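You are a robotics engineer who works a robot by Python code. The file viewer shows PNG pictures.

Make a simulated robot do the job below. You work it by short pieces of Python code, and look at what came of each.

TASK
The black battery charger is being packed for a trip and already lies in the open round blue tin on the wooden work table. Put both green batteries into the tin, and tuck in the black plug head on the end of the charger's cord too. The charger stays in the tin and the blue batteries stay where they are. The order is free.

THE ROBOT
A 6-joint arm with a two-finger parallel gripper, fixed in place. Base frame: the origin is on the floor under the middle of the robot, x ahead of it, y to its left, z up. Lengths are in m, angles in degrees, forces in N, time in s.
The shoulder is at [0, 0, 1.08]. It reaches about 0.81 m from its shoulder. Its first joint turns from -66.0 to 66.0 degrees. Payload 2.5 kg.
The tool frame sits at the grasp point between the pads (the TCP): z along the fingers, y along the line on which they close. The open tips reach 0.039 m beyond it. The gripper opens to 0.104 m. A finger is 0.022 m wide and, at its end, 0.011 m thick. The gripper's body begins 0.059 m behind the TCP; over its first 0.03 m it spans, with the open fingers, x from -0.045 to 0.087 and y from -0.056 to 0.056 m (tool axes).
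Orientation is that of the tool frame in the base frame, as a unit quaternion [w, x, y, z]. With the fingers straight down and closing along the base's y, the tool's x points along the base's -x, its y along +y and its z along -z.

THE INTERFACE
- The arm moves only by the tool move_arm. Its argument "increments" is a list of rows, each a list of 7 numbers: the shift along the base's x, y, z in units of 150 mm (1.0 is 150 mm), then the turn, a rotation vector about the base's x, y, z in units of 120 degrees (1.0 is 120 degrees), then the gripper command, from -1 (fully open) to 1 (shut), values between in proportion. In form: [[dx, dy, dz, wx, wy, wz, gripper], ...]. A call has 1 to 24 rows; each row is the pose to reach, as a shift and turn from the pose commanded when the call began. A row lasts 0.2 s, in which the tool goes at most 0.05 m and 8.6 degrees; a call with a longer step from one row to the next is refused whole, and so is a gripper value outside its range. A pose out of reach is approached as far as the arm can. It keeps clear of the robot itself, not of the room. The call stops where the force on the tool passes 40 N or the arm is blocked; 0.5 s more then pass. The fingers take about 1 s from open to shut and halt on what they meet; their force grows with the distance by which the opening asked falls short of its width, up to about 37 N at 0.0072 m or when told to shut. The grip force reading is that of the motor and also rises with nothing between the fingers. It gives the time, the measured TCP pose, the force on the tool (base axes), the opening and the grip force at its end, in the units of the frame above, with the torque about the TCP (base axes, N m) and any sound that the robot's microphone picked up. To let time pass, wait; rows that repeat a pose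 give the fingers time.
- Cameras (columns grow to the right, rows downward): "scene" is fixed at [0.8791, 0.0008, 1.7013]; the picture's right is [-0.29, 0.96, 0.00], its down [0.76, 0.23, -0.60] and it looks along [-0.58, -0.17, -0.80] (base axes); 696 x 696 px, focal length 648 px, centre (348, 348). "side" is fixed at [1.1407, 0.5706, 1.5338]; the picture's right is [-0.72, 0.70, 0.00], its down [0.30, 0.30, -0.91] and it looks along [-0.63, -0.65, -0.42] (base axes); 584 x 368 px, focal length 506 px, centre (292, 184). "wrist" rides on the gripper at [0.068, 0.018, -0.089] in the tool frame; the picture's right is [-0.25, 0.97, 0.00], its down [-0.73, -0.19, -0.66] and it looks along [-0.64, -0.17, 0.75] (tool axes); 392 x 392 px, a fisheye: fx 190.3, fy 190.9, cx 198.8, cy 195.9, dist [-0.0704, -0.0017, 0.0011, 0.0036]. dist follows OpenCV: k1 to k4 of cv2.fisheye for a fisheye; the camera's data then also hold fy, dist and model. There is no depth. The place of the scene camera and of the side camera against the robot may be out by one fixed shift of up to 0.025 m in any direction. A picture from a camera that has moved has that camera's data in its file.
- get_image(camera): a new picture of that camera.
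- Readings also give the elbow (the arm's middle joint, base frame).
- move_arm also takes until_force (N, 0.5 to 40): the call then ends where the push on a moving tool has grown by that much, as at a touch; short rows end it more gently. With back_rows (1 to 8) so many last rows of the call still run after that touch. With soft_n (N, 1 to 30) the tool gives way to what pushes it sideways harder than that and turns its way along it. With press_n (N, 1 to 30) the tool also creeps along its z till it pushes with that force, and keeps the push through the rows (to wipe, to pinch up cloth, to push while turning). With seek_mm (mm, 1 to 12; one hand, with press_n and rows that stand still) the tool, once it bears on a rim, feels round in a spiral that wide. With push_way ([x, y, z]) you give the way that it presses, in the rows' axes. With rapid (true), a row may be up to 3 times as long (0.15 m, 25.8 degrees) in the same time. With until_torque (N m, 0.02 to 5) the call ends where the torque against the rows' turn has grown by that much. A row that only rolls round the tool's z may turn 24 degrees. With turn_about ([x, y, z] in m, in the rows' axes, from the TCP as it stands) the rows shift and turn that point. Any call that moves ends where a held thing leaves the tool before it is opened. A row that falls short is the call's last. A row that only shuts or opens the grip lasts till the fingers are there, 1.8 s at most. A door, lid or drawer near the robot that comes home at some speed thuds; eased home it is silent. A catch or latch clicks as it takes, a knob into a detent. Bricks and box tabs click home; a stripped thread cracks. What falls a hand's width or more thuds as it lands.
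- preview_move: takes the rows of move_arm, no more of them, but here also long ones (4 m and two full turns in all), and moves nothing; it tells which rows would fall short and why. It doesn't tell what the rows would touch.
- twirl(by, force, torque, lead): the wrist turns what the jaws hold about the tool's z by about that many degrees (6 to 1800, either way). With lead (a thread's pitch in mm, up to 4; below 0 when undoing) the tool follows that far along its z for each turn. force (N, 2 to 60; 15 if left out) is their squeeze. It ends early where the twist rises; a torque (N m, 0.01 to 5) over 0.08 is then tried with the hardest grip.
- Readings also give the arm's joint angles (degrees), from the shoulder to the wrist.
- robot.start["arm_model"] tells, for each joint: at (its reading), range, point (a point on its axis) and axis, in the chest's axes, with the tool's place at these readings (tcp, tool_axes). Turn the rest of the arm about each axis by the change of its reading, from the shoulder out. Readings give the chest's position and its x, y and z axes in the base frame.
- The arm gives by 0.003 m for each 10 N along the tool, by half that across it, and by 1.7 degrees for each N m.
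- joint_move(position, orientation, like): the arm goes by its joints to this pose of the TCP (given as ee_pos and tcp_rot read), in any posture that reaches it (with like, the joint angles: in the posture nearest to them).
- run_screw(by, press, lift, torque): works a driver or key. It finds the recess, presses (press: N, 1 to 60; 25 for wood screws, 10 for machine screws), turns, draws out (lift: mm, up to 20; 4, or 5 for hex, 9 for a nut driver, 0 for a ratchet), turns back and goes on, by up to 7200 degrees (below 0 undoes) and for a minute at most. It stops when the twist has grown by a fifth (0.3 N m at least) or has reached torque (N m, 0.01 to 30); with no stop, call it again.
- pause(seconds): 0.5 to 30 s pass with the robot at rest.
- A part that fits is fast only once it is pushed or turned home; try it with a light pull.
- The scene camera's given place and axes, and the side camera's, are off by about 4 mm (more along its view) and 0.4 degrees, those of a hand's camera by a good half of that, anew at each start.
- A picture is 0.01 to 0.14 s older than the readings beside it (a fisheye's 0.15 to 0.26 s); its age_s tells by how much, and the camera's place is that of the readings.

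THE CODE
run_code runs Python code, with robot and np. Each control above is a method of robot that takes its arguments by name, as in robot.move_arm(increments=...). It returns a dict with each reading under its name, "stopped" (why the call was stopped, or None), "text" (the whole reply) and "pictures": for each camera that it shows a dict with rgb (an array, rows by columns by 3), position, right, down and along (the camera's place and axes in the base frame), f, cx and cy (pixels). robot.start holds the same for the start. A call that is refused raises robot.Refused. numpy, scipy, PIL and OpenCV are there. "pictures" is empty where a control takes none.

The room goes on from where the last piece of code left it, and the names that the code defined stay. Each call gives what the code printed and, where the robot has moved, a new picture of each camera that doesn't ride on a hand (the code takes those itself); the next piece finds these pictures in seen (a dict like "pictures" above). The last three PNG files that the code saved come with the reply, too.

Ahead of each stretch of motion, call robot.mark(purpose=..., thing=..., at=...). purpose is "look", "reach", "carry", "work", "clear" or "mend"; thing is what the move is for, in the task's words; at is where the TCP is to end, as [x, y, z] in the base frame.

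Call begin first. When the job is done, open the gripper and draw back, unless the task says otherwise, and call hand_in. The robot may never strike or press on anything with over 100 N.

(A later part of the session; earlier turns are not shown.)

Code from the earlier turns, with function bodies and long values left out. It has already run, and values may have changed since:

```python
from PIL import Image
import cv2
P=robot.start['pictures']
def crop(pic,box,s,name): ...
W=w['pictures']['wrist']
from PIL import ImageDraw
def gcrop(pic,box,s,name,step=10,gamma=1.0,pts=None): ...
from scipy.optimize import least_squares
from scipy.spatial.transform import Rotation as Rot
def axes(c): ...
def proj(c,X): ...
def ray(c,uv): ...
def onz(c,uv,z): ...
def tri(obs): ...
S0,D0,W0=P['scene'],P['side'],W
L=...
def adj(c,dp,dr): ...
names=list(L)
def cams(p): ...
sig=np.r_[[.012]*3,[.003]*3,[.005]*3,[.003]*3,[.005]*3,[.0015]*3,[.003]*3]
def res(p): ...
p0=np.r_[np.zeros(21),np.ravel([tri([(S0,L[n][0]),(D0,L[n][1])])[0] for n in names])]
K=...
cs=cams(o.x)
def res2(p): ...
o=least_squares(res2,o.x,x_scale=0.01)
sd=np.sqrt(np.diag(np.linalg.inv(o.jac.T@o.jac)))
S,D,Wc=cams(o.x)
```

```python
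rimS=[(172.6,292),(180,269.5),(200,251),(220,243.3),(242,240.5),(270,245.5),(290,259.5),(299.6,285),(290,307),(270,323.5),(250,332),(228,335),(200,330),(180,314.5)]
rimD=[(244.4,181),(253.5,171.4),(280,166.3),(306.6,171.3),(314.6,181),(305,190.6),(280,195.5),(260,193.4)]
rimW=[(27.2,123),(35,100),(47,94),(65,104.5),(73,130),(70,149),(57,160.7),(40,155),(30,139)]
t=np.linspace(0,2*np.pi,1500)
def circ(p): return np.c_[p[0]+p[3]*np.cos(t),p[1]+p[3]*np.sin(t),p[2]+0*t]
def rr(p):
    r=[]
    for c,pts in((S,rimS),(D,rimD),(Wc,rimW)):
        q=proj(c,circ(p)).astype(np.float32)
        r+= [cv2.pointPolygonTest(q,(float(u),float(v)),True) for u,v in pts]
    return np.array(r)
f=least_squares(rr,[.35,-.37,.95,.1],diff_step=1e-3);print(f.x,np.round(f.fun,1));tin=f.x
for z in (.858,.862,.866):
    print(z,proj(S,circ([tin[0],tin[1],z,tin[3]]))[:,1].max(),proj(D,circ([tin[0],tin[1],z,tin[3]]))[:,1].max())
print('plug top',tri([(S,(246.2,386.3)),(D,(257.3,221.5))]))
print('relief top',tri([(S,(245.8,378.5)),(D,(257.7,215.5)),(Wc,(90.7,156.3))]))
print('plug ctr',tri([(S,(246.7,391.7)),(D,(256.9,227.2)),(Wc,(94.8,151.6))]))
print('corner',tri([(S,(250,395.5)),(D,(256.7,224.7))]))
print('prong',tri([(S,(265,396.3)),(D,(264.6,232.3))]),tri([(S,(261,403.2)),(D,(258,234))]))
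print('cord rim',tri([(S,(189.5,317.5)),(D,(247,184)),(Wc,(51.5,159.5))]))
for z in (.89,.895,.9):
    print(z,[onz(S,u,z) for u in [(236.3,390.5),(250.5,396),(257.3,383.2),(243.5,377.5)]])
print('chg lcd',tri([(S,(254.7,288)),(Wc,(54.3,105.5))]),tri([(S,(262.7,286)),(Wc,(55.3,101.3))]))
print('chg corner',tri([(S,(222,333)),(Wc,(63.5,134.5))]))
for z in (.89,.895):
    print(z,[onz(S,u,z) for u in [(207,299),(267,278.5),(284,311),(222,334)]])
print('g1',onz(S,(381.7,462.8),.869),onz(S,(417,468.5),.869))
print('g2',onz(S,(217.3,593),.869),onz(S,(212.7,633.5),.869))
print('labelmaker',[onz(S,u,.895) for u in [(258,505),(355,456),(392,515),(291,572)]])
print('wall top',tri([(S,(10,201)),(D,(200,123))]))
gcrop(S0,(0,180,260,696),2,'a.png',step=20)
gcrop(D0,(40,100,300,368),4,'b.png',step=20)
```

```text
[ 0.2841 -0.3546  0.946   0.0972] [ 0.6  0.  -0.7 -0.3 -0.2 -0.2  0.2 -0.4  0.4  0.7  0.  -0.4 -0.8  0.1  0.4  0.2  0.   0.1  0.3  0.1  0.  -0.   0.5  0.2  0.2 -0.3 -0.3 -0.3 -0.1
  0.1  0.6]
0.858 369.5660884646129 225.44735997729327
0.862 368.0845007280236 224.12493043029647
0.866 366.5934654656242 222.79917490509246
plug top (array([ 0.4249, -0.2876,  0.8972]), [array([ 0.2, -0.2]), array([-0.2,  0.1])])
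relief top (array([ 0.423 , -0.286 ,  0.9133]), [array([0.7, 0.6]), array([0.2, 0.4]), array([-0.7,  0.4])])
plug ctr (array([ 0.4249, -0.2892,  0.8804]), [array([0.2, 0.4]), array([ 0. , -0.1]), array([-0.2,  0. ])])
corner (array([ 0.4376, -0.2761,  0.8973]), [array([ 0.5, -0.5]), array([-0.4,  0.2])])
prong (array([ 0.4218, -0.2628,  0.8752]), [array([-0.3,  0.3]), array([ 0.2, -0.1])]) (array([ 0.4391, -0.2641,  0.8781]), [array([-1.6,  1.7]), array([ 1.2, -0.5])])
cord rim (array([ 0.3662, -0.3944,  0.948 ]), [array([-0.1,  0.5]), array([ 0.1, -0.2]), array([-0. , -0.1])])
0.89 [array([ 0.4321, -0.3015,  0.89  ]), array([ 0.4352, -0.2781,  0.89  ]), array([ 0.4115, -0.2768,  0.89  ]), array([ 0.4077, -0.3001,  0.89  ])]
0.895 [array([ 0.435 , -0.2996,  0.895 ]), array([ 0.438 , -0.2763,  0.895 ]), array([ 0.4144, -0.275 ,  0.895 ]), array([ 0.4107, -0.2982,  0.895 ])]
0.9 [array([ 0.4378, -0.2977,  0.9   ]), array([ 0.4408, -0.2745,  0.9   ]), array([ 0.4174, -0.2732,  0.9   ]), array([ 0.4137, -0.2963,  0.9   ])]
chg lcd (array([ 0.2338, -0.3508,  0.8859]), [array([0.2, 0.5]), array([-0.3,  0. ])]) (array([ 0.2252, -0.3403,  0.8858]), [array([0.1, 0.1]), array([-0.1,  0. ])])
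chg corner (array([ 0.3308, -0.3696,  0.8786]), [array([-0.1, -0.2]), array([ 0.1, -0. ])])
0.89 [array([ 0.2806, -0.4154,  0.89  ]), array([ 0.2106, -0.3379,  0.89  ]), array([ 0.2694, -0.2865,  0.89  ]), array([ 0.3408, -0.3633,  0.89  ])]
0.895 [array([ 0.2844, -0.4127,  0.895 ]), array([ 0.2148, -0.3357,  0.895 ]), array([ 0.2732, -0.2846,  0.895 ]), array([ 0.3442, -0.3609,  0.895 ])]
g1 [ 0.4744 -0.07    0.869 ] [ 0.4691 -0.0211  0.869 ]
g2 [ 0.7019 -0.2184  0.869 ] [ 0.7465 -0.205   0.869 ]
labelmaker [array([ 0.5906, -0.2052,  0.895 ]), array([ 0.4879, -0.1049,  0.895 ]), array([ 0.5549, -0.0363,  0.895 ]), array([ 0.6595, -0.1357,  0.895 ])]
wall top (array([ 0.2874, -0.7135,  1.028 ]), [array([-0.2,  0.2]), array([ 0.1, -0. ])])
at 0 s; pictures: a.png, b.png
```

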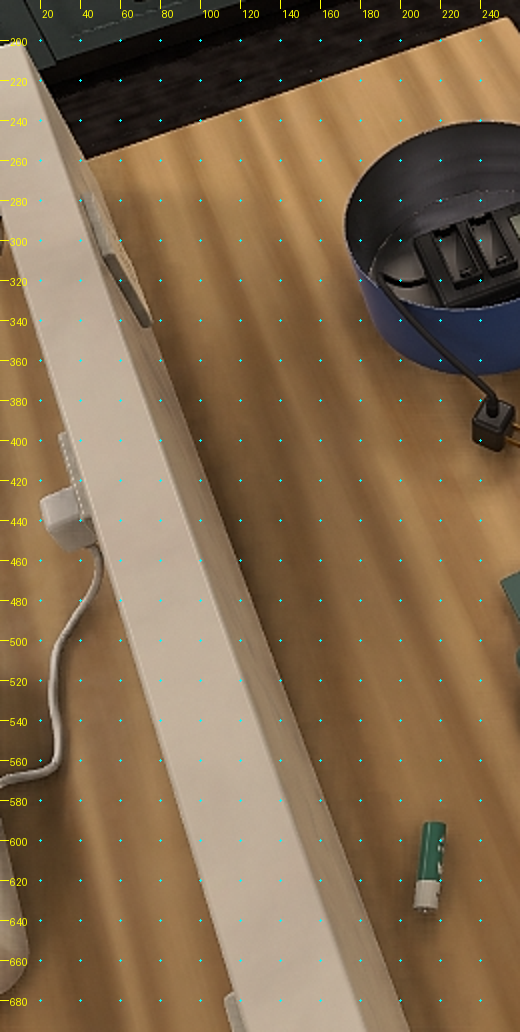

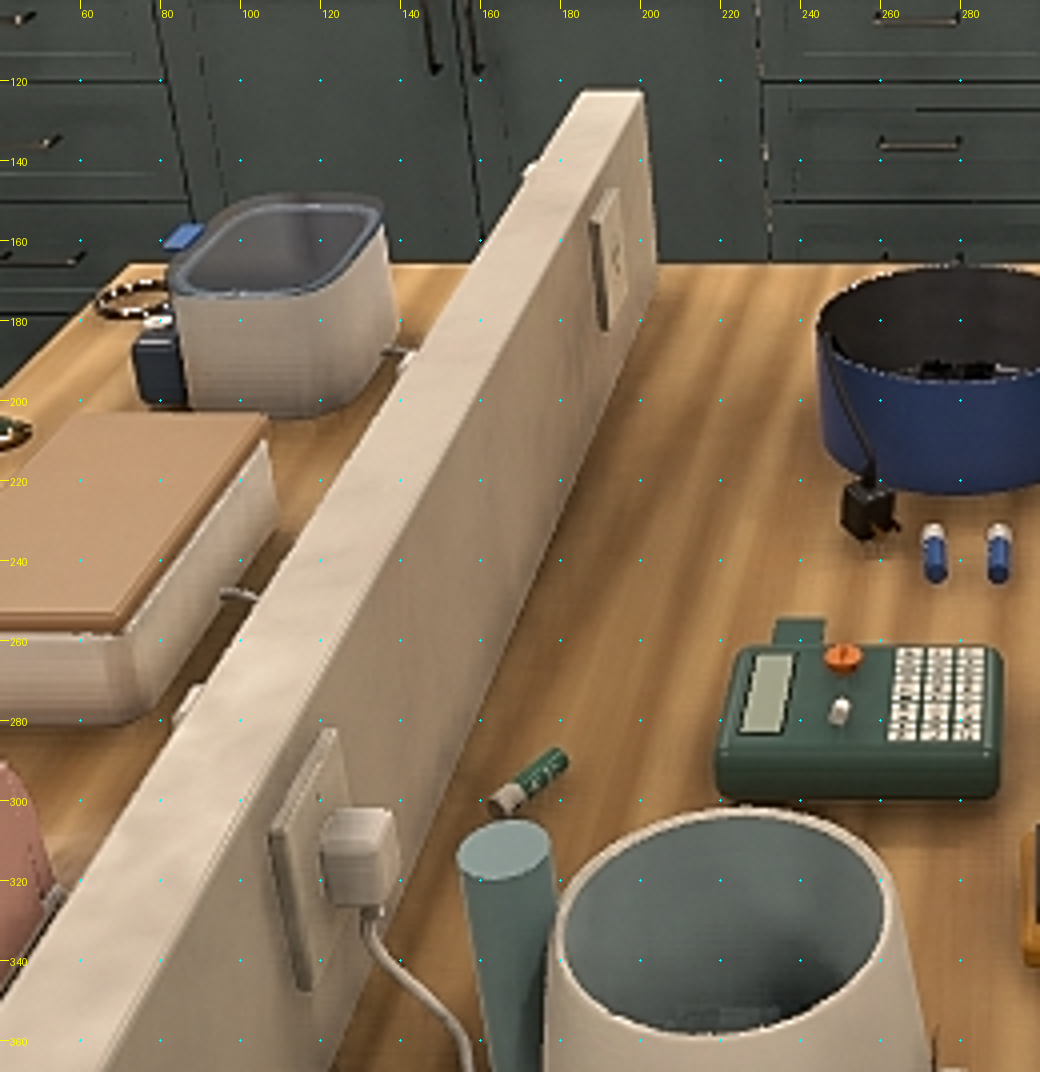

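```python
ZT=.863
print('wall foot',[onz(S,u,ZT) for u in [(43,260),(121,480),(204.5,695)]],[onz(D,u,ZT) for u in [(204,170),(160,276),(124,366)]])
print('wall top',[onz(S,u,1.028) for u in [(10.5,201),(100,460),(182,695)]],[onz(D,u,1.028) for u in [(200.5,123),(140,230),(66,366)]])
print('table edge',[onz(S,u,ZT) for u in [(254,189),(420,430),(607,695)]])
print('kettle', tri([(D,(221,330)),(Wc,(262,262))]), tri([(D,(133,312)),(Wc,(200,260))]))
# gripper features in tool frame
def totool(X): return (X-np.array([.3705,.0169,1.208]))*np.array([-1,1,-1])
for n,a,b in [('blk top +y',(530.5,202.5),(371,78)),('blk bot +y',(523,230.5),(370,97.5)),('blk top -y',(496,196),(358.5,76.5)),('green top +y',(577.5,184.5),(397.3,76.5)),('green bot +y',(566,225),(395,102)),('fing top +y',(575,229),(401.5,107)),('fing step',(560.5,272),(399,138.7))]:
    X,e=tri([(S,a),(D,b)]);print(n,totool(X),e)
print(totool(tri([(S,(461.3,163.3)),(D,(351.5,67.5))])[0]))
```

```text
wall foot [array([ 0.2575, -0.7458,  0.863 ]), array([ 0.5981, -0.4079,  0.863 ]), array([ 0.8085, -0.189 ,  0.863 ])] [array([ 0.2814, -0.7224,  0.863 ]), array([ 0.7014, -0.2983,  0.863 ]), array([ 0.8881, -0.1065,  0.863 ])]
wall top [array([ 0.2867, -0.7127,  1.028 ]), array([ 0.6402, -0.3593,  1.028 ]), array([ 0.8293, -0.1694,  1.028 ])] [array([ 0.2869, -0.7122,  1.028 ]), array([ 0.7596, -0.2399,  1.028 ]), array([1.0063, 0.012 , 1.028 ])]
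table edge [array([-0.0274, -0.4582,  0.863 ]), array([ 0.4051, -0.0308,  0.863 ]), array([0.6795, 0.2468, 0.863 ])]
kettle (array([0.8248, 0.1002, 1.0342]), [array([-1.8, -1.4]), array([ 0.7, -0.8])]) (array([ 0.8595, -0.1021,  0.9686]), [array([-0.9, -1. ]), array([ 0.4, -0.5])])
blk top +y [-0.0469  0.0147 -0.1029] [array([ 1. , -1.2]), array([-0.5,  0.5])]
blk bot +y [-0.0452  0.0148 -0.0678] [array([ 0.3, -0.3]), array([-0.2,  0.1])]
blk top -y [-0.0442 -0.0154 -0.1005] [array([ 0.8, -1. ]), array([-0.4,  0.4])]
green top +y [-0.0178  0.0507 -0.1072] [array([ 0.5, -0.6]), array([-0.2,  0.2])]
green bot +y [-0.0203  0.0525 -0.0622] [array([ 0.1, -0.1]), array([-0.1,  0.1])]
fing top +y [-0.0132  0.0625 -0.0535] [array([ 0.1, -0.1]), array([-0.1,  0.1])]
fing step [-0.0126  0.0636  0.0062] [array([-0.5,  0.5]), array([ 0.3, -0.2])]
[-0.0187 -0.0526 -0.1081]
at 0 s; pictures: none, as the robot has not moved
```

```python
from scipy.interpolate import CubicSpline, PchipInterpolator
AM=robot.start['arm_model'];CH=np.array(robot.start['chest position'])
def fk(q,full=False):
    T=np.eye(4);pts=[]
    for i in range(7):
        a=np.array(AM['axis'][i]);p=np.array(AM['point'][i]);pts.append(T[:3,:3]@p+T[:3,3]+CH)
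        if np.linalg.norm(a)<.5: continue
        R=Rot.from_rotvec(a/np.linalg.norm(a)*np.radians(q[i]-AM['at'][i])).as_matrix()
        M=np.eye(4);M[:3,:3]=R;M[:3,3]=p-R@p;T=T@M
    p=T[:3,:3]@np.array(AM['tcp'])+T[:3,3]+CH;R=Rot.from_matrix(T[:3,:3]@np.array(AM['tool_axes']).T)
    return (p,R,pts) if full else (p,R)
def ik(p,R,q0):
    idx=[0,1,3,4,5,6];rg=np.array(AM['range'])[idx]
    def full(x): q=np.zeros(7);q[idx]=x;return q
    def r(x):
        pp,RR=fk(full(x));return np.r_[(pp-p)*1000,(RR*R.inv()).as_rotvec()*200]
    s=least_squares(r,np.clip(np.array(q0)[idx],rg[:,0]+.01,rg[:,1]-.01),bounds=(rg[:,0],rg[:,1]))
    return full(s.x),np.linalg.norm(s.fun)
R0=Rot.from_matrix(np.diag([-1.,1,-1]))
def ori(head,tilt=0,roll=0):
    # head: compass direction of the tool's x (camera side); tilt: fingers lean toward head; roll: about the level heading line
    return Rot.from_euler('z',head,degrees=True)*Rot.from_euler('x',roll,degrees=True)*Rot.from_euler('y',-tilt,degrees=True)*Rot.from_euler('z',180,degrees=True)*R0
def qrot(q): return Rot.from_quat([q[1],q[2],q[3],q[0]])
st={'p':np.array(robot.start['ee_pos']),'R':qrot(robot.start['tcp_rot']),'e':np.array([180.,0,0]),'w':.104,'q':robot.start['joint angles']}
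def gcmd(w): return float(np.clip(1-2*w/.104,-1,1))
def plan(wps,vmax=.04,amax=7.5,nmin=3,start=None):
    # wps: (pos,(head,tilt,roll),opening); a smooth path through them, eased at both ends
    s0=start or (st['p'],st['e'],st['w'])
    Y=np.array([np.r_[a,b,c] for a,b,c in [s0]+list(wps)],float)
    def cost(Y):
        Rs=[ori(*y[3:6]) for y in Y]
        return np.array([max(np.linalg.norm(Y[i+1,:3]-Y[i,:3])/vmax,np.degrees((Rs[i+1]*Rs[i].inv()).magnitude())/amax,1e-5) for i in range(len(Y)-1)])
    s=np.r_[0,np.cumsum(cost(Y))];f=PchipInterpolator(s,Y)
    ss=np.linspace(0,s[-1],200);c=np.r_[0,np.cumsum(cost(f(ss)))]
    n=nmin
    while True:
        k=np.arange(n);v=np.minimum(1,np.minimum(k+.7,n-k-.4)/2.5)
        if v.sum()>=c[-1]:break
        n+=1
    return f(np.interp(np.cumsum(v)/v.sum()*c[-1],c,ss))
def rows(Y): return [[*map(float,(y[:3]-st['p'])/.15),*map(float,np.degrees((ori(*y[3:6])*st['R'].inv()).as_rotvec())/120),gcmd(y[6])] for y in Y]
def show(r): print({k:r.get(k) for k in('stopped','clock','ee_pos','tcp_rot','force','opening','gripper_force','joint angles')}, [l for l in r['text'].split('\n') if 'sound' in l.lower() or 'hear' in l.lower()])
def run(Y,**kw):
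    for i in range(0,len(Y),24):
        Z=Y[i:i+24];r=robot.move_arm(increments=rows(Z),**kw)
        st.update(p=Z[-1,:3].copy(),R=ori(*Z[-1,3:6]),e=Z[-1,3:6].copy(),w=Z[-1,6],q=r['joint angles'])
        if r['stopped']:
            st.update(p=np.array(r['ee_pos']),R=qrot(r['tcp_rot']));print(r['text']);break
    show(r);return r
def grip(w): return run(np.array([np.r_[st['p'],st['e'],w]]))
def chk(Y,q=None,every=1):
    q=st['q'] if q is None else q
    for i,y in enumerate(Y):
        q,e=ik(y[:3],ori(*y[3:6]),q)
        if i%every==0 or i==len(Y)-1: print(np.round(y,3),np.round(q),round(e,1))
    return q
g1=np.array([.4718,-.0456,.869]);g2=np.array([.7243,-.2119,.869])
Y=plan([([g1[0]-.004,g1[1]+.002,1.0],(100,0,0),.04),([g1[0],g1[1],.95],(96.2,0,0),.036)])
q=chk(Y);print(robot.preview_move(increments=rows(Y))['text'])
for head,tilt,roll in[(16.7,50,0),(16.7,55,0),(16.7,60,0),(16.7,50,-8),(16.7,55,-8),(8,45,0),(8,50,0),(8,45,-6),(8,50,-6),(0,45,0)]:
    R=ori(head,tilt,roll);gp=g2-.008*np.array([.958,.287,0])
    p=gp-R.apply([-.005,0,.033])
    qq,e=ik(p,R,[20,60,0,30,-50,60,100]);print(head,tilt,roll,p,R.apply([0,0,1]),np.round(qq),round(e,1))
```

```text
[  0.373   0.015   1.208 178.009   0.      0.      0.103] [ -2.  13.   0.  78. -34. 108. -30.] 0.0
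[  0.379   0.011   1.206 173.173   0.      0.      0.099] [ -2.  14.   0.  77. -34. 108. -26.] 0.0
[  0.388   0.006   1.202 166.061   0.      0.      0.094] [ -1.  16.   0.  75. -34. 108. -19.] 0.0
[  0.397  -0.      1.196 158.949   0.      0.      0.088] [ -0.  17.   0.  74. -34. 107. -13.] 0.0
[  0.406  -0.006   1.187 151.837   0.      0.      0.083] [  1.  19.   0.  74. -33. 105.  -6.] 0.0
[  0.415  -0.011   1.176 144.726   0.      0.      0.077] [  1.  21.   0.  74. -32. 103.   2.] 0.0
[  0.423  -0.017   1.161 137.614   0.      0.      0.072] [  2.  22.   0.  74. -31. 100.   9.] 0.0
[  0.432  -0.022   1.143 130.502   0.      0.      0.066] [  3.  24.   0.  75. -29.  96.  17.] 0.0
[  0.441  -0.028   1.12  123.391   0.      0.      0.061] [  3.  26.   0.  77. -27.  92.  26.] 0.0
[  0.449  -0.033   1.092 116.279   0.      0.      0.055] [  4.  29.   0.  78. -25.  86.  35.] 0.0
[  0.457  -0.038   1.058 109.19    0.      0.      0.049] [  5.  32.   0.  81. -23.  80.  44.] 0.0
[  0.465  -0.042   1.021 102.966   0.      0.      0.043] [  5.  36.   0.  82. -20.  73.  52.] 0.0
[ 0.47  -0.045  0.983 98.348  0.     0.     0.038] [  5.  39.   0.  84. -18.  66.  58.] 0.0
[ 0.471 -0.045  0.959 96.747  0.     0.     0.037] [  5.  42.   0.  85. -17.  62.  61.] 0.0
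[ 0.472 -0.046  0.95  96.2    0.     0.     0.036] [  5.  43.   0.  85. -16.  61.  62.] 0.0
every row is in reach
16.7 50 0 [ 0.6955 -0.2205  0.894 ] [ 0.7337  0.2201 -0.6428] [ 26.  90.   0.  11.  30.  55. 101.] 2.3
16.7 55 0 [ 0.6935 -0.2211  0.892 ] [ 0.7846  0.2354 -0.5736] [27. 85.  0. 25. 47. 48. 87.] 0.0
16.7 60 0 [ 0.6917 -0.2217  0.8898] [ 0.8295  0.2489 -0.5   ] [28. 84.  0. 33. 62. 46. 72.] 0.0
16.7 50 -8 [ 0.6945 -0.2172  0.8938] [ 0.7594  0.1344 -0.6365] [25. 80.  0. 33. 43. 39. 88.] 0.0
16.7 55 -8 [ 0.6926 -0.2181  0.8918] [ 0.8075  0.1589 -0.568 ] [26. 79.  0. 39. 60. 37. 72.] 0.0
8 45 0 [ 0.697  -0.217   0.8959] [ 0.7002  0.0984 -0.7071] [ 23.  84.   0.  21.  23.  46. 116.] 0.0
8 50 0 [ 0.6948 -0.2173  0.894 ] [ 0.7586  0.1066 -0.6428] [ 24.  79.   0.  35.  43.  36. 101.] 0.0
8 45 -6 [ 0.6966 -0.2142  0.8957] [ 0.7105  0.0252 -0.7032] [ 22.  79.   0.  33.  26.  35. 114.] 0.0
8 50 -6 [ 0.6944 -0.2147  0.8939] [ 0.7679  0.0401 -0.6393] [23. 76.  0. 42. 48. 28. 96.] 0.0
0 45 0 [ 0.6968 -0.2142  0.8959] [ 0.7071  0.     -0.7071] [ 21.  78.   0.  34.  24.  33. 127.] 0.0
at 0 s; pictures: scene, side
```

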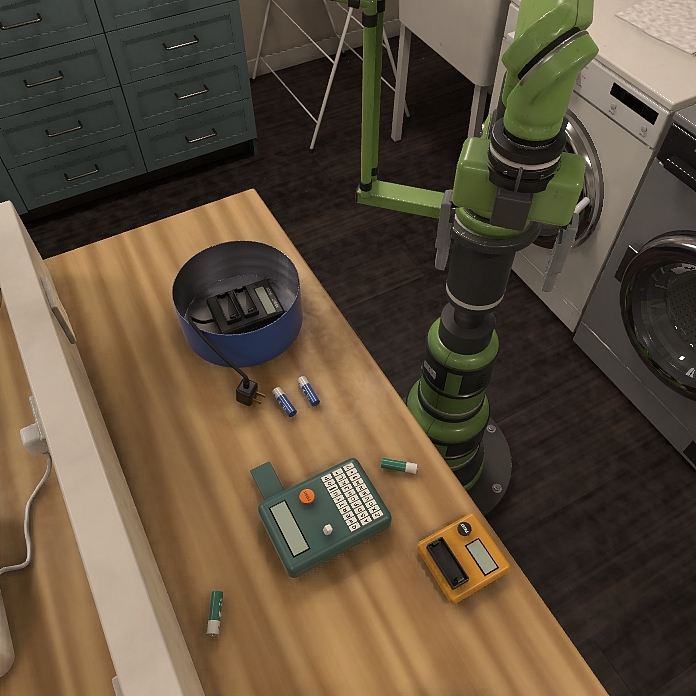

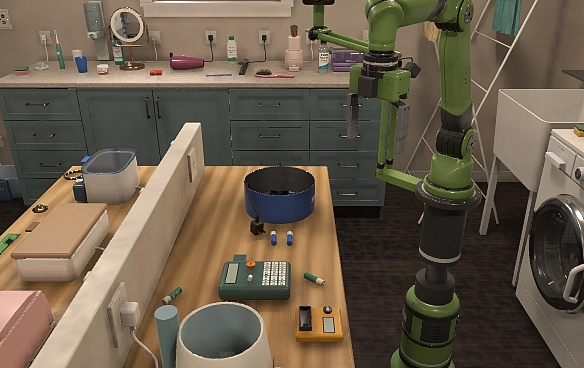

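```python
robot.mark(purpose='reach',thing='green battery',at=[.472,-.046,.904])
r=run(Y)
def wrist():
    import time; time.sleep(.3)
    return robot.get_image(camera='wrist')['pictures']['wrist']
W1=wrist();r1=r
S1=robot.get_image(camera='scene')['pictures']['scene'];D1=robot.get_image(camera='side')['pictures']['side']
def tips(r):
    R=qrot(r['tcp_rot']);w=r['opening']/2
    return np.array([np.array(r['ee_pos'])+R.apply([x,s*(w+d),.039]) for s in(-1,1) for x in(-.011,.011) for d in(0,.009)])
gcrop(W1,(0,0,392,392),3,'a.png',step=20,pts=proj(W1,np.r_[o.x[21:].reshape(-1,3),tips(r)]))
gcrop(S1,(350,380,470,490),8,'b.png',pts=proj(S,tips(r)))
gcrop(D1,(280,210,350,300),10,'c.png',pts=proj(D,tips(r)))
```

```text
{'stopped': None, 'clock': 3.6, 'ee_pos': [0.4726, -0.0457, 0.9506], 'tcp_rot': [0.0, 0.669, 0.744, -0.002], 'force': [-0.9, 0.1, -0.4], 'opening': 0.0352, 'gripper_force': 0.0, 'joint angles': [5.4, 42.9, 0.0, 84.7, -16.7, 61.4, 62.0]} []
at 4 s; pictures: scene, side, a.png, b.png, c.png
```

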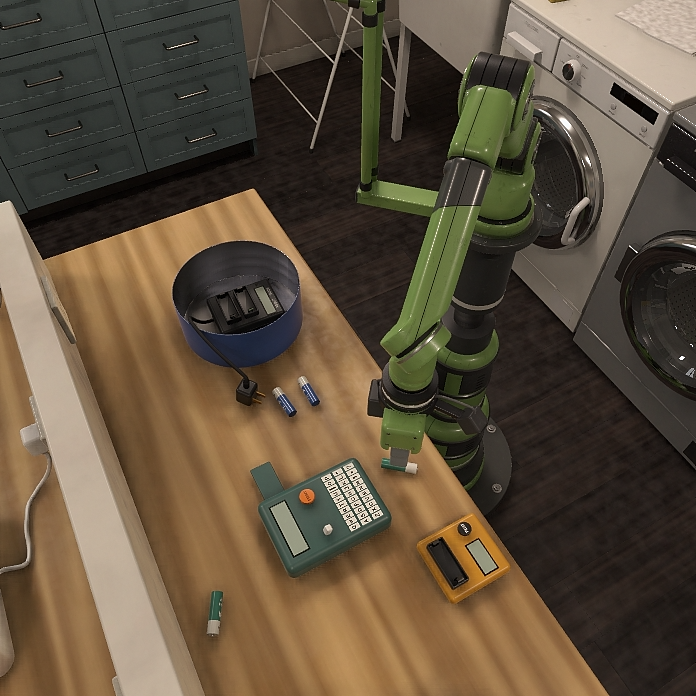

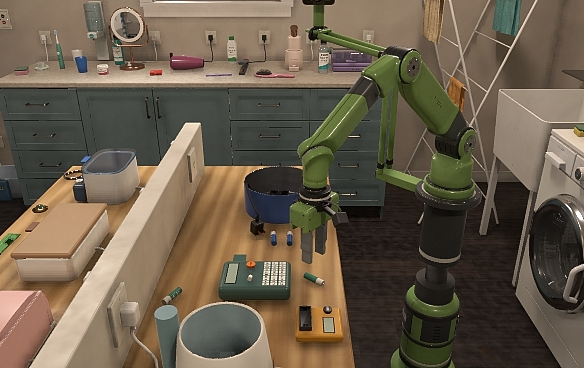

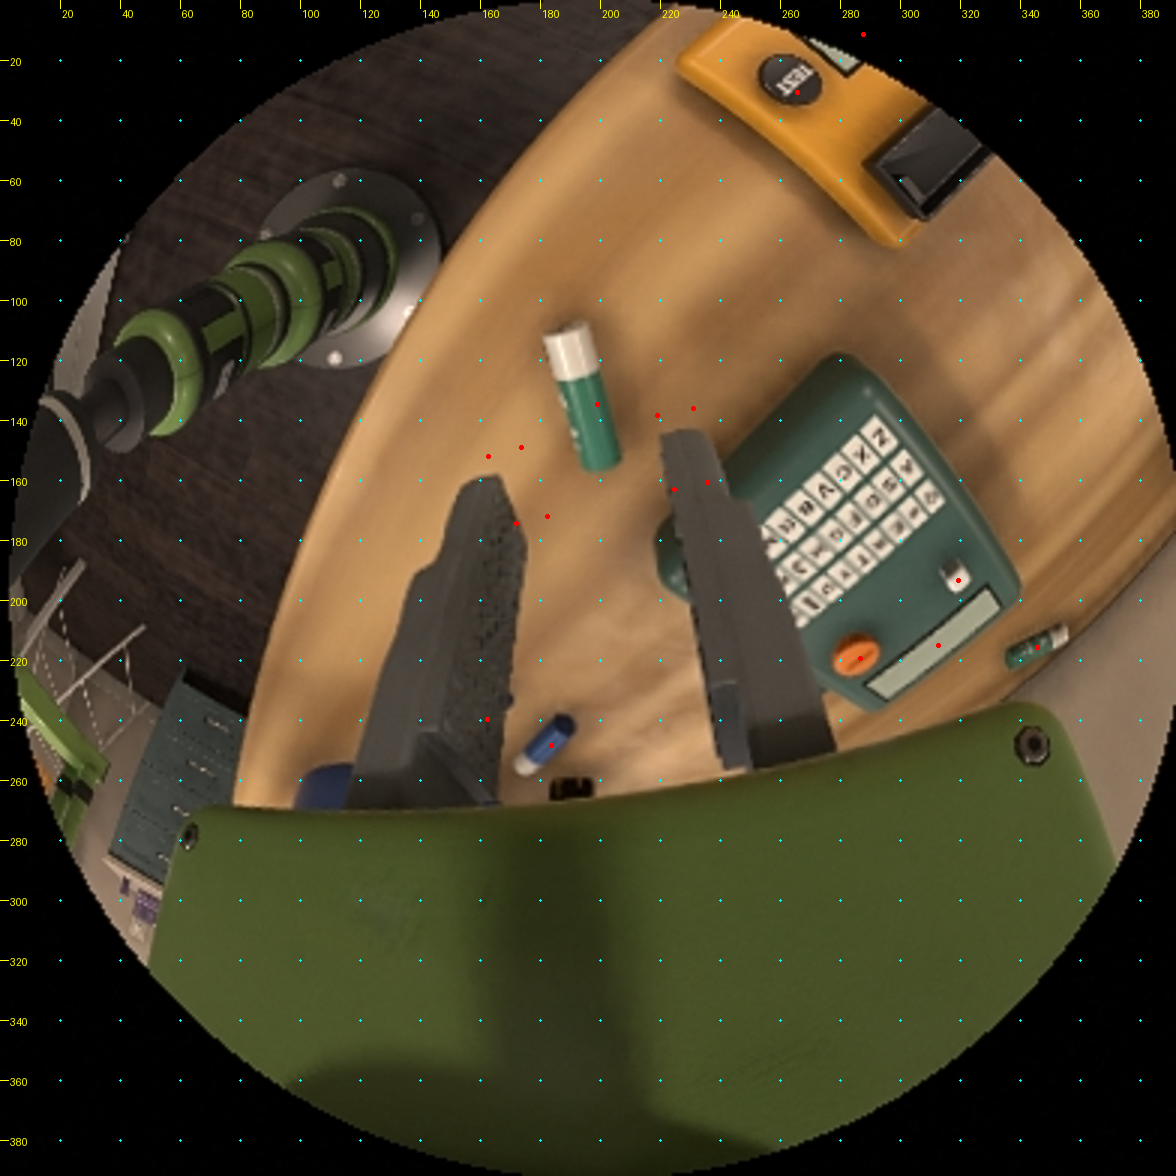

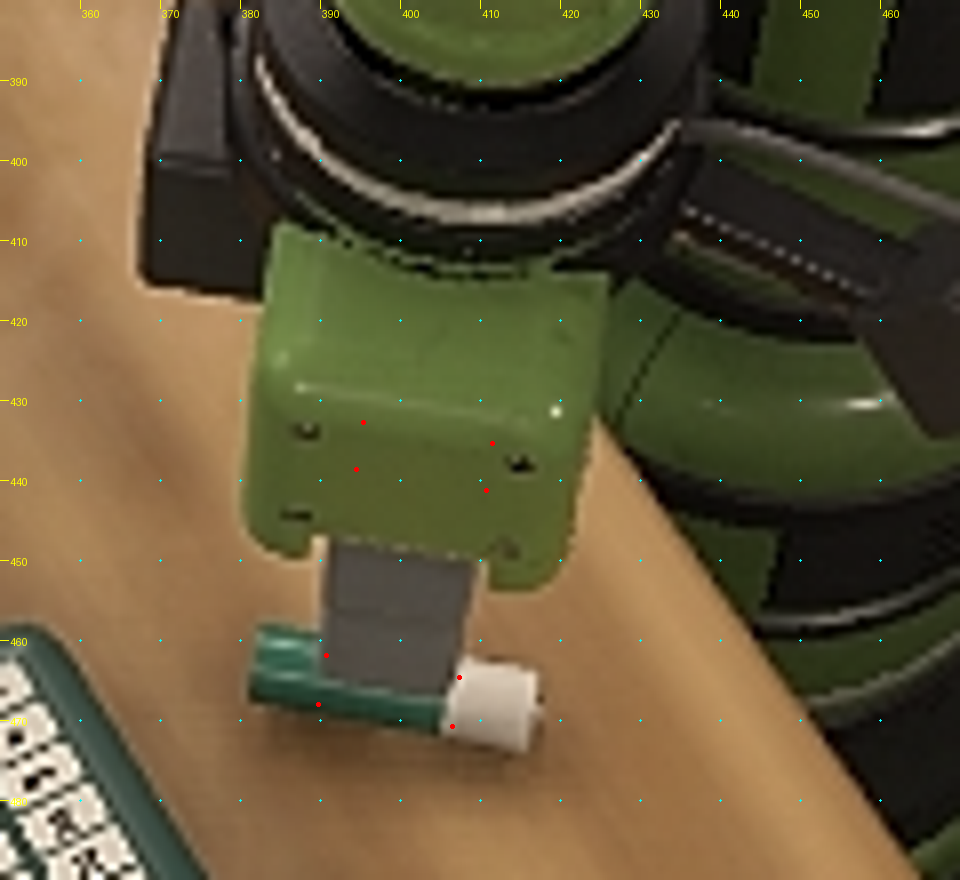

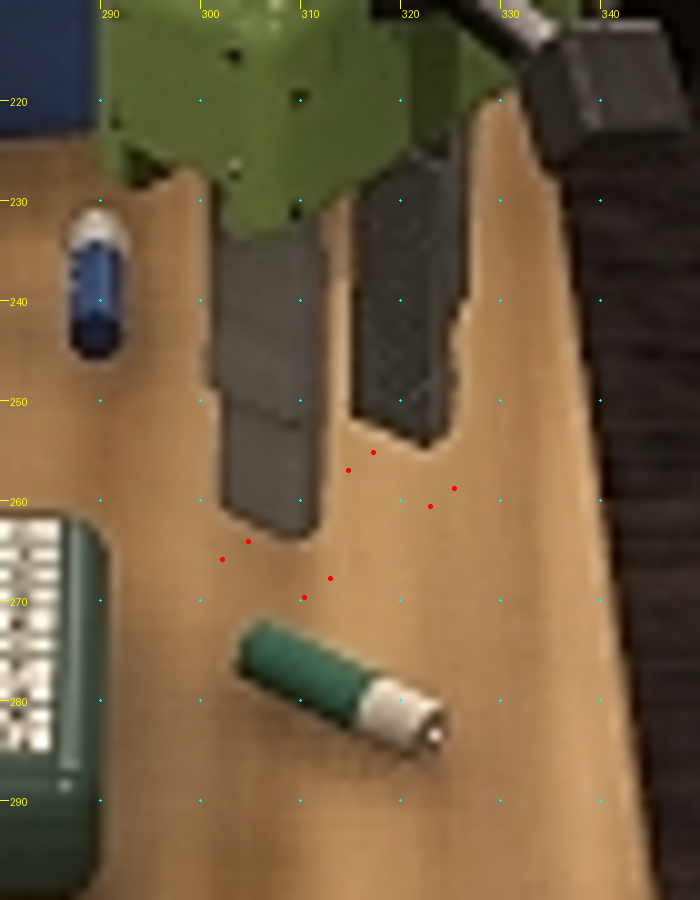

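```python
def intool(c,r,uv,x):
    R=qrot(r['tcp_rot']);p=R.inv().apply(c['position']-np.array(r['ee_pos']));d=R.inv().apply(ray(c,uv));return p+d*(x-p[0])/d[0]
for uv in[(128.7,161.3),(263.3,128.8)]:print('open',intool(W0,robot.start,uv,.011))
for uv in[(165.7,158),(220,144.3),(138.5,190.5),(249,167)]:print('35',intool(W1,r1,uv,.011))
R=qrot(r1['tcp_rot'])
for a,b in[((406,467.3),(310,263.8)),((390,464.5),(302.2,261))]:
    X,e=tri([(S,a),(D,b)]);print(R.inv().apply(X-r1['ee_pos']),e)
gcrop(W1,(150,95,260,200),9,'a.png')
gcrop(W1,(260,130,370,245),9,'b.png')
gcrop(W0,(60,110,360,290),4,'c.png')
```

```text
open [ 0.011  -0.0554  0.0377]
open [0.011  0.0528 0.0387]
35 [ 0.011  -0.0225  0.0279]
35 [0.011  0.0172 0.0293]
35 [ 0.011  -0.0357 -0.0046]
35 [ 0.011   0.0301 -0.0049]
[0.01   0.0285 0.024 ] [array([ 0.4, -0.5]), array([-0.4,  0.2])]
[-0.011   0.0275  0.0263] [array([ 0.2, -0.3]), array([-0.2,  0.1])]
at 4 s; pictures: a.png, b.png, c.png
```

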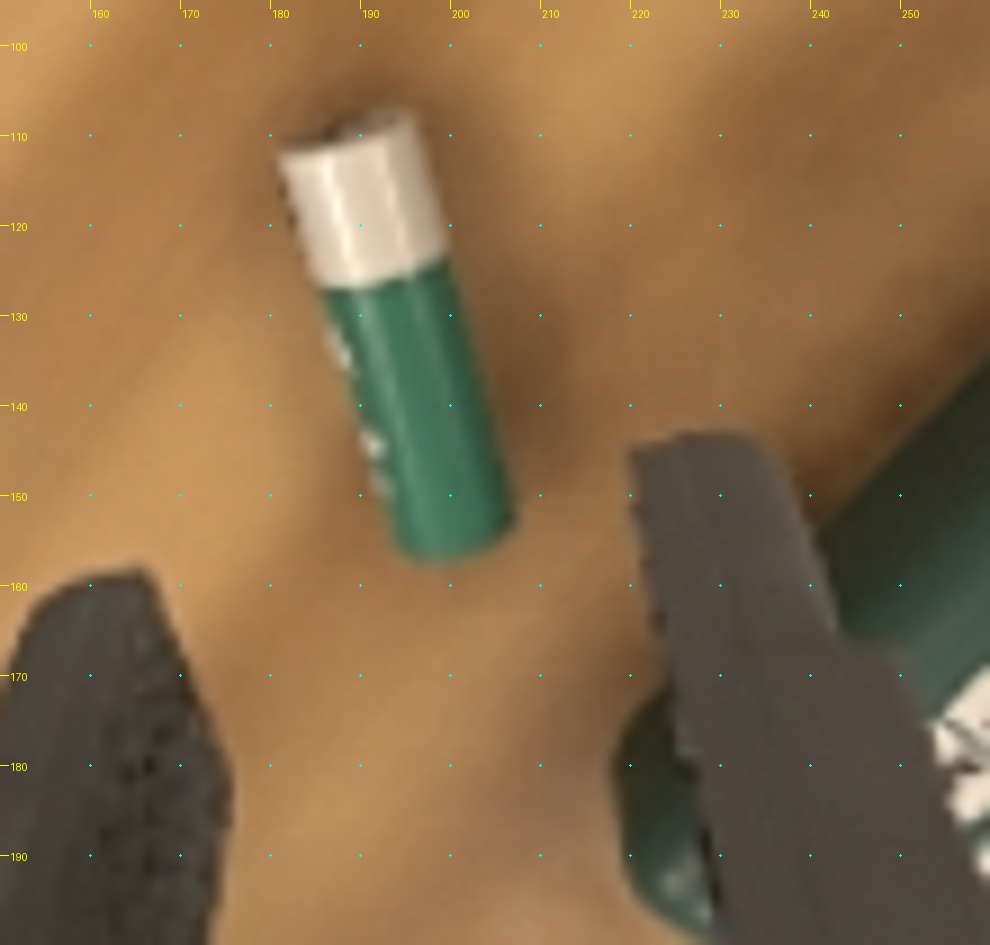

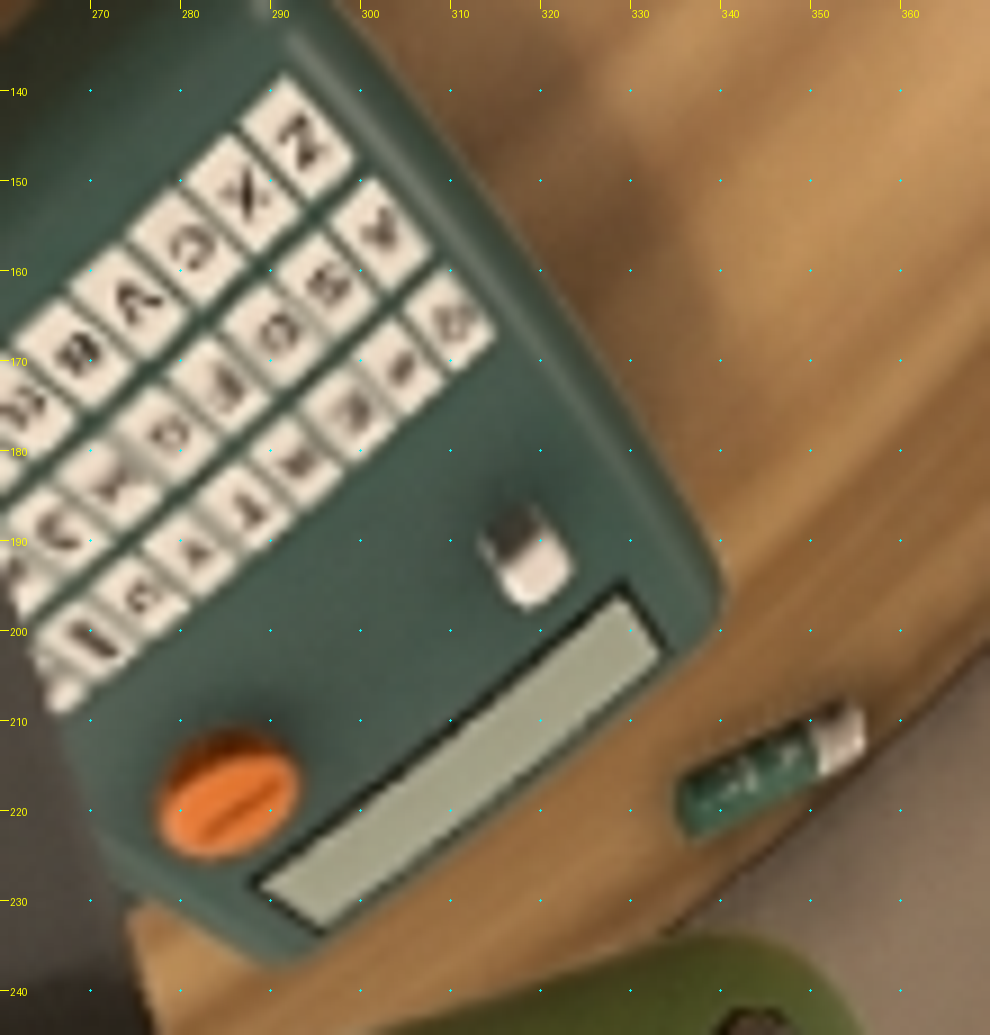

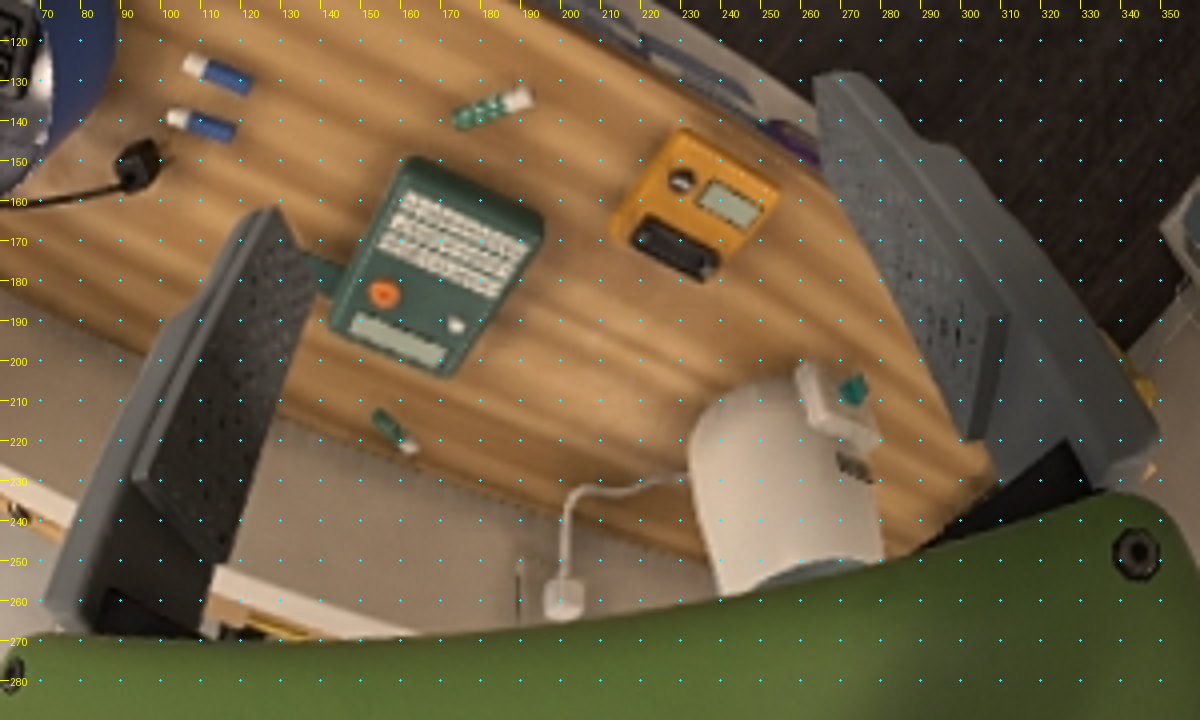

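```python
VIEWS={'S':(S0,None),'D':(D0,None),'W0':(W0,robot.start),'W1':(W1,r1)}
OBS={n:{'S':L[n][0],'D':L[n][1],'W0':L[n][2]} for n in L}
for n,uv in {'orange':(285.6,219.4),'white':(319,194),'test':(263.8,26.2),'g1':(194.6,132.5),'g2':(346,215.5),'b2':(181.8,248.5)}.items(): OBS[n]['W1']=uv
OBS['Z']={'S':(377.5,515),'W1':(293,146)};OBS['Q']={'S':(353.8,527),'W1':(310.2,165.6)}
OBS['lcd1']={'S':(309.3,547.6),'W1':(329,195.7),'W0':(172,197.3)};OBS['lcd2']={'S':(284.8,500.8),'W1':(288.3,228.3),'W0':(149.7,188)}
def tipz(w,a): return .039-a*(.104-w)
# fingertip sightings: view, reading, (x, side, extra), pixel
FT=[('S',robot.start,(-.011,-1,.0045),(439.7,269.5)),('S',robot.start,(-.011,1,.0045),(546.3,291.5)),('D',robot.start,(0,-1,.0045),(352.2,137.5)),('D',robot.start,(0,1,.0045),(398.7,152.3)),
('W0',robot.start,(.011,-1,0),(128.7,161.3)),('W0',robot.start,(.011,1,0),(263.3,128.8)),('W1',r1,(.011,-1,0),(165.7,158)),('W1',r1,(.011,1,0),(219.8,144.6)),('W1',r1,(-.011,-1,0),(175.7,181.5)),
('D',r1,(.011,-1,0),(322.5,254.9)),('D',r1,(-.011,-1,0),(315,251.7)),('S',r1,(0,1,.008),(398,466)),('D',r1,(0,1,.008),(306.2,262.9))]
def camof(v,p):
    c,r=VIEWS[v] if isinstance(v,str) else v
    if v=='S':return adj(c,p[0:3]+p[3:6],p[6:9])
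    if v=='D':return adj(c,p[0:3]+p[9:12],p[12:15])
    R=qrot(r['tcp_rot']);return adj(c,R.apply(p[15:18]),R.apply(p[18:21]))
def BA():
    global S,D,PP,XS
    ns=list(OBS);sg=np.r_[[.012]*3,[.003]*3,[.005]*3,[.003]*3,[.005]*3,[.002]*3,[.004]*3]
    def rs(p):
        cs={v:camof(v,p) for v in VIEWS};r=[p[:21]/sg,[p[22]/.002]];X=p[23:].reshape(-1,3)
        for n,x in zip(ns,X):
            for v,uv in OBS[n].items(): r.append((proj(cs[v],x)[0]-uv)/.5)
        for v,rd,(x,s,d),uv in FT:
            Xp=np.array(rd['ee_pos'])+qrot(rd['tcp_rot']).apply([x,s*(rd['opening']/2+d+p[22]),tipz(rd['opening'],p[21])])
            r.append((proj(cs[v],Xp)[0]-uv)/.8)
        return np.concatenate(r)
    p0=np.r_[np.zeros(21),.15,0,np.ravel([tri([(VIEWS[v][0],uv) for v,uv in OBS[n].items()])[0] for n in ns])]
    s=least_squares(rs,p0,x_scale=.01);PP=s.x;print(s.cost,len(s.fun)-len(p0),np.abs(s.fun).max());print(PP[:21].reshape(-1,3),PP[21:23])
    sd=np.sqrt(np.diag(np.linalg.inv(s.jac.T@s.jac)))[23:].reshape(-1,3);XS=dict(zip(ns,PP[23:].reshape(-1,3)))
    for n,d in zip(ns,sd):print(n,XS[n],d)
    S,D=camof('S',PP),camof('D',PP)
BA()
c=camof('W1',PP);a,b=onz(c,(188.5,109.5),XS['g1'][2]),onz(c,(200.3,154.2),XS['g1'][2]);print(a,b,np.linalg.norm(a-b),np.degrees(np.arctan2(*(a-b)[1::-1])))
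print('dia',np.linalg.norm(onz(c,(185.3,126.7),XS['g1'][2])-onz(c,(199.8,123),XS['g1'][2])))
```

```text
459.4197935032292 72 18.842580014712212
[[ 0.0009  0.0132 -0.0097]
 [-0.0009 -0.0031  0.0003]
 [-0.0067 -0.0163  0.0053]
 [ 0.001   0.0039 -0.0009]
 [-0.0071 -0.0021  0.009 ]
 [-0.0013  0.0017  0.0037]
 [-0.0015 -0.0028  0.0051]] [0.1472 0.0015]
orange [ 0.5653 -0.1502  0.8978] [0.0007 0.0009 0.0013]
white [ 0.6013 -0.1102  0.9018] [0.0008 0.0008 0.0013]
test [0.5426 0.0576 0.8812] [0.0006 0.0006 0.0013]
lcdT [0.5712 0.0844 0.8764] [0.0009 0.0007 0.0016]
lcdG [ 0.6121 -0.1578  0.8929] [0.0009 0.0011 0.0017]
g1 [ 0.4709 -0.0465  0.8625] [0.0005 0.0007 0.0016]
g2 [ 0.7285 -0.2151  0.8649] [0.0011 0.0013 0.0017]
b1 [ 0.4205 -0.2374  0.8649] [0.0011 0.0014 0.0019]
b2 [ 0.4091 -0.2042  0.8813] [0.0009 0.0012 0.0015]
Z [ 0.5613 -0.0554  0.8899] [0.0007 0.0007 0.0014]
Q [ 0.5859 -0.0797  0.8902] [0.0007 0.0008 0.0014]
lcd1 [ 0.6279 -0.1257  0.8928] [0.0009 0.0009 0.0014]
lcd2 [ 0.5775 -0.177   0.8921] [0.0008 0.0011 0.0014]
[ 0.4679 -0.0203  0.8625] [ 0.4714 -0.0705  0.8625] 0.05028546335154434 93.96482116626821
dia 0.014476974773199468
at 4 s; pictures: none, as the robot has not moved
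```

```python
OBS['b1']['W1']=OBS['b2'].pop('W1');BA()
c=camof('W1',PP);a,b=onz(c,(188.5,109.5),XS['g1'][2]),onz(c,(200.3,154.2),XS['g1'][2]);print(a,b,np.linalg.norm(a-b),np.degrees(np.arctan2(*(a-b)[1::-1])))
print('dia',np.linalg.norm(onz(c,(185.3,126.7),XS['g1'][2])-onz(c,(199.8,123),XS['g1'][2])))
```

```text
20.190697388846473 72 2.2803309505546743
[[ 0.0039  0.0028 -0.0152]
 [ 0.001  -0.0004 -0.0021]
 [ 0.0032 -0.0042 -0.0013]
 [-0.0008  0.0006  0.0012]
 [-0.0014  0.0021 -0.0017]
 [-0.0019  0.0013  0.0029]
 [-0.0056  0.0025 -0.0016]] [0.1588 0.0014]
orange [ 0.5638 -0.1456  0.9012] [0.0007 0.0009 0.0013]
white [ 0.5993 -0.1066  0.9049] [0.0007 0.0008 0.0012]
test [0.5416 0.0587 0.8841] [0.0006 0.0006 0.0013]
lcdT [0.5691 0.086  0.8785] [0.0009 0.0007 0.0016]
lcdG [ 0.6091 -0.154   0.8948] [0.0009 0.001  0.0017]
g1 [ 0.471  -0.0435  0.8676] [0.0005 0.0006 0.0016]
g2 [ 0.7245 -0.2098  0.8681] [0.0011 0.0012 0.0016]
b1 [ 0.4185 -0.2316  0.8673] [0.0009 0.0013 0.0016]
b2 [ 0.3907 -0.2029  0.8686] [0.0011 0.0012 0.0019]
Z [ 0.5599 -0.0525  0.8945] [0.0007 0.0007 0.0013]
Q [ 0.5842 -0.0764  0.8944] [0.0007 0.0008 0.0013]
lcd1 [ 0.6256 -0.1219  0.8961] [0.0008 0.0009 0.0014]
lcd2 [ 0.5759 -0.1721  0.8955] [0.0008 0.001  0.0014]
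[ 0.4689 -0.019   0.8676] [ 0.4726 -0.0676  0.8676] 0.048815794486280435 94.38731885333769
dia 0.014080298362154303
at 4 s; pictures: none, as the robot has not moved
```

```python
robot.mark(purpose='reach',thing='green battery',at=[.4705,-.0435,.889])
r=run(plan([([.4705,-.0435,.889],(94.7,0,0),.028)],vmax=.022))
def snap():
    w=wrist();return w,robot.get_image(camera='scene')['pictures']['scene'],robot.get_image(camera='side')['pictures']['side']
W2,S2,D2=snap();r2=r
gcrop(W2,(130,100,280,250),6,'a.png');gcrop(D2,(280,230,350,300),10,'b.png')
```

```text
{'stopped': None, 'clock': 5.3, 'ee_pos': [0.471, -0.0421, 0.8987], 'tcp_rot': [0.0, 0.679, 0.734, -0.004], 'force': [-4.4, -0.3, 20.0], 'opening': 0.0264, 'gripper_force': 0.2, 'joint angles': [5.0, 48.2, 0.0, 86.9, -14.5, 52.7, 67.0]} []
at 5 s; pictures: scene, side, a.png, b.png
```

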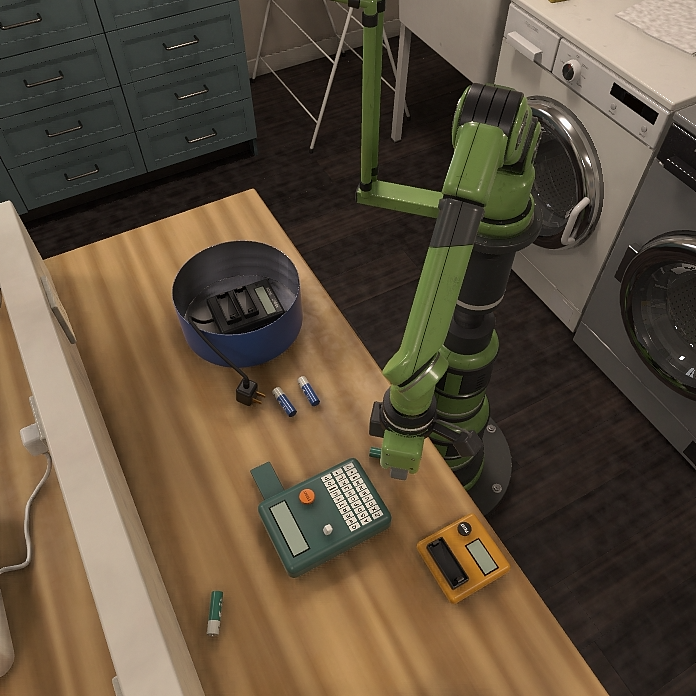

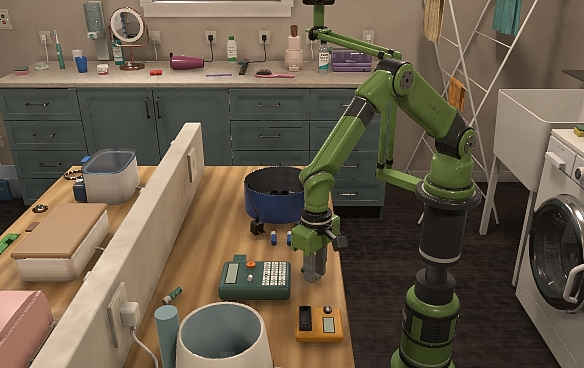

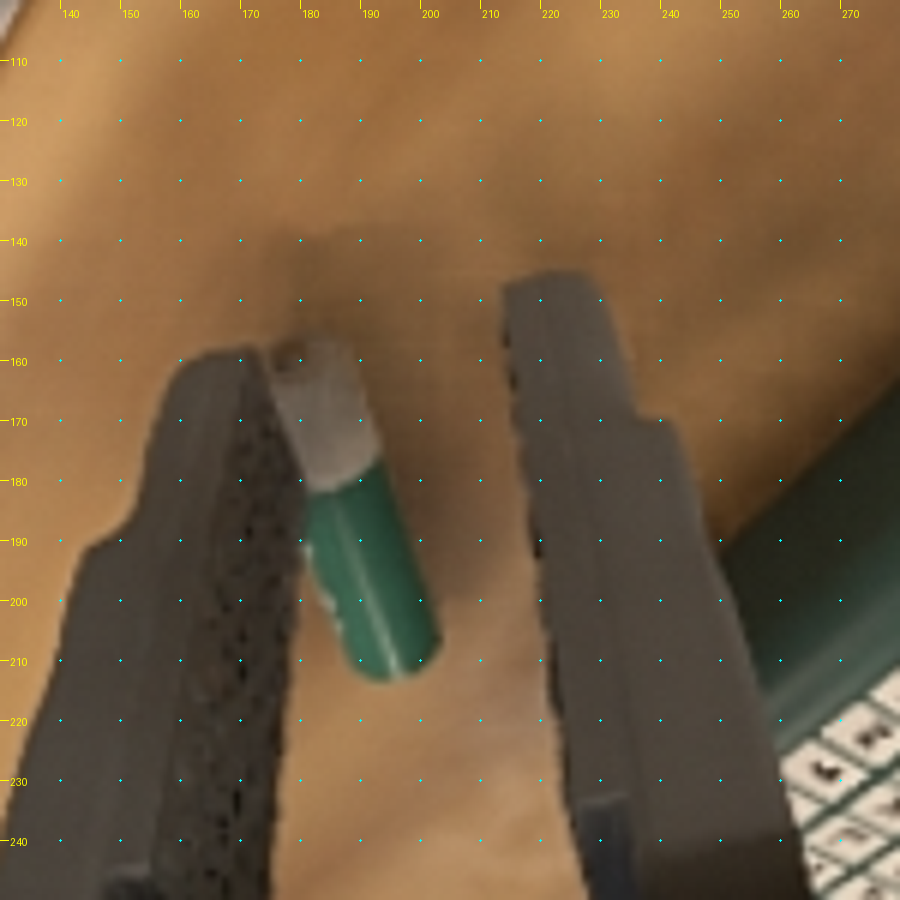

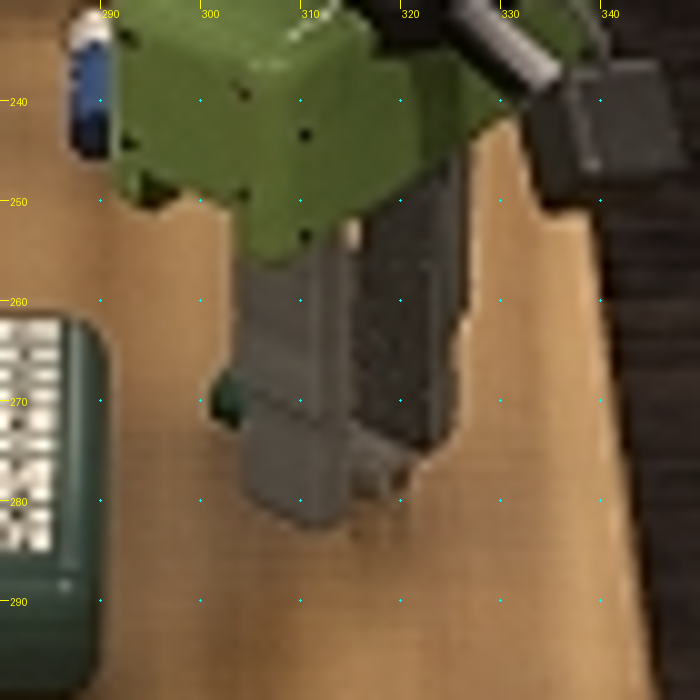

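```python
c=camof((W2,r2),PP);a,b=onz(c,(180,158.5),.868),onz(c,(195.5,208),.868);print(a,b,(a+b)/2,np.linalg.norm(a-b),np.degrees(np.arctan2(*(a-b)[1::-1])))
m=(a+b)/2
robot.mark(purpose='mend',thing='green battery',at=[float(m[0]),float(m[1]),.913])
e=st['e']
r=run(np.array([np.r_[.4705,-.0435,.898,e,.028],np.r_[.4705,-.0435,.908,e,.028],np.r_[(.4705+m[0])/2,(-.0435+m[1])/2,.913,e,.036],np.r_[m[0],m[1],.913,e,.036]]))
W3,S3,D3=snap();r3=r
gcrop(W3,(130,100,280,250),6,'a.png');gcrop(D3,(280,230,350,300),10,'b.png')
```

```text
[ 0.4595 -0.038   0.868 ] [ 0.4613 -0.0877  0.868 ] [ 0.4604 -0.0629  0.868 ] 0.0497329201188293 92.01352914684293
{'stopped': None, 'clock': 6.6, 'ee_pos': [0.4612, -0.063, 0.914], 'tcp_rot': [0.0, 0.678, 0.735, -0.001], 'force': [-0.1, -0.3, -0.2], 'opening': 0.0356, 'gripper_force': 0.1, 'joint angles': [7.8, 45.2, 0.0, 89.6, -14.1, 52.7, 63.9]} []
at 7 s; pictures: scene, side, a.png, b.png
```

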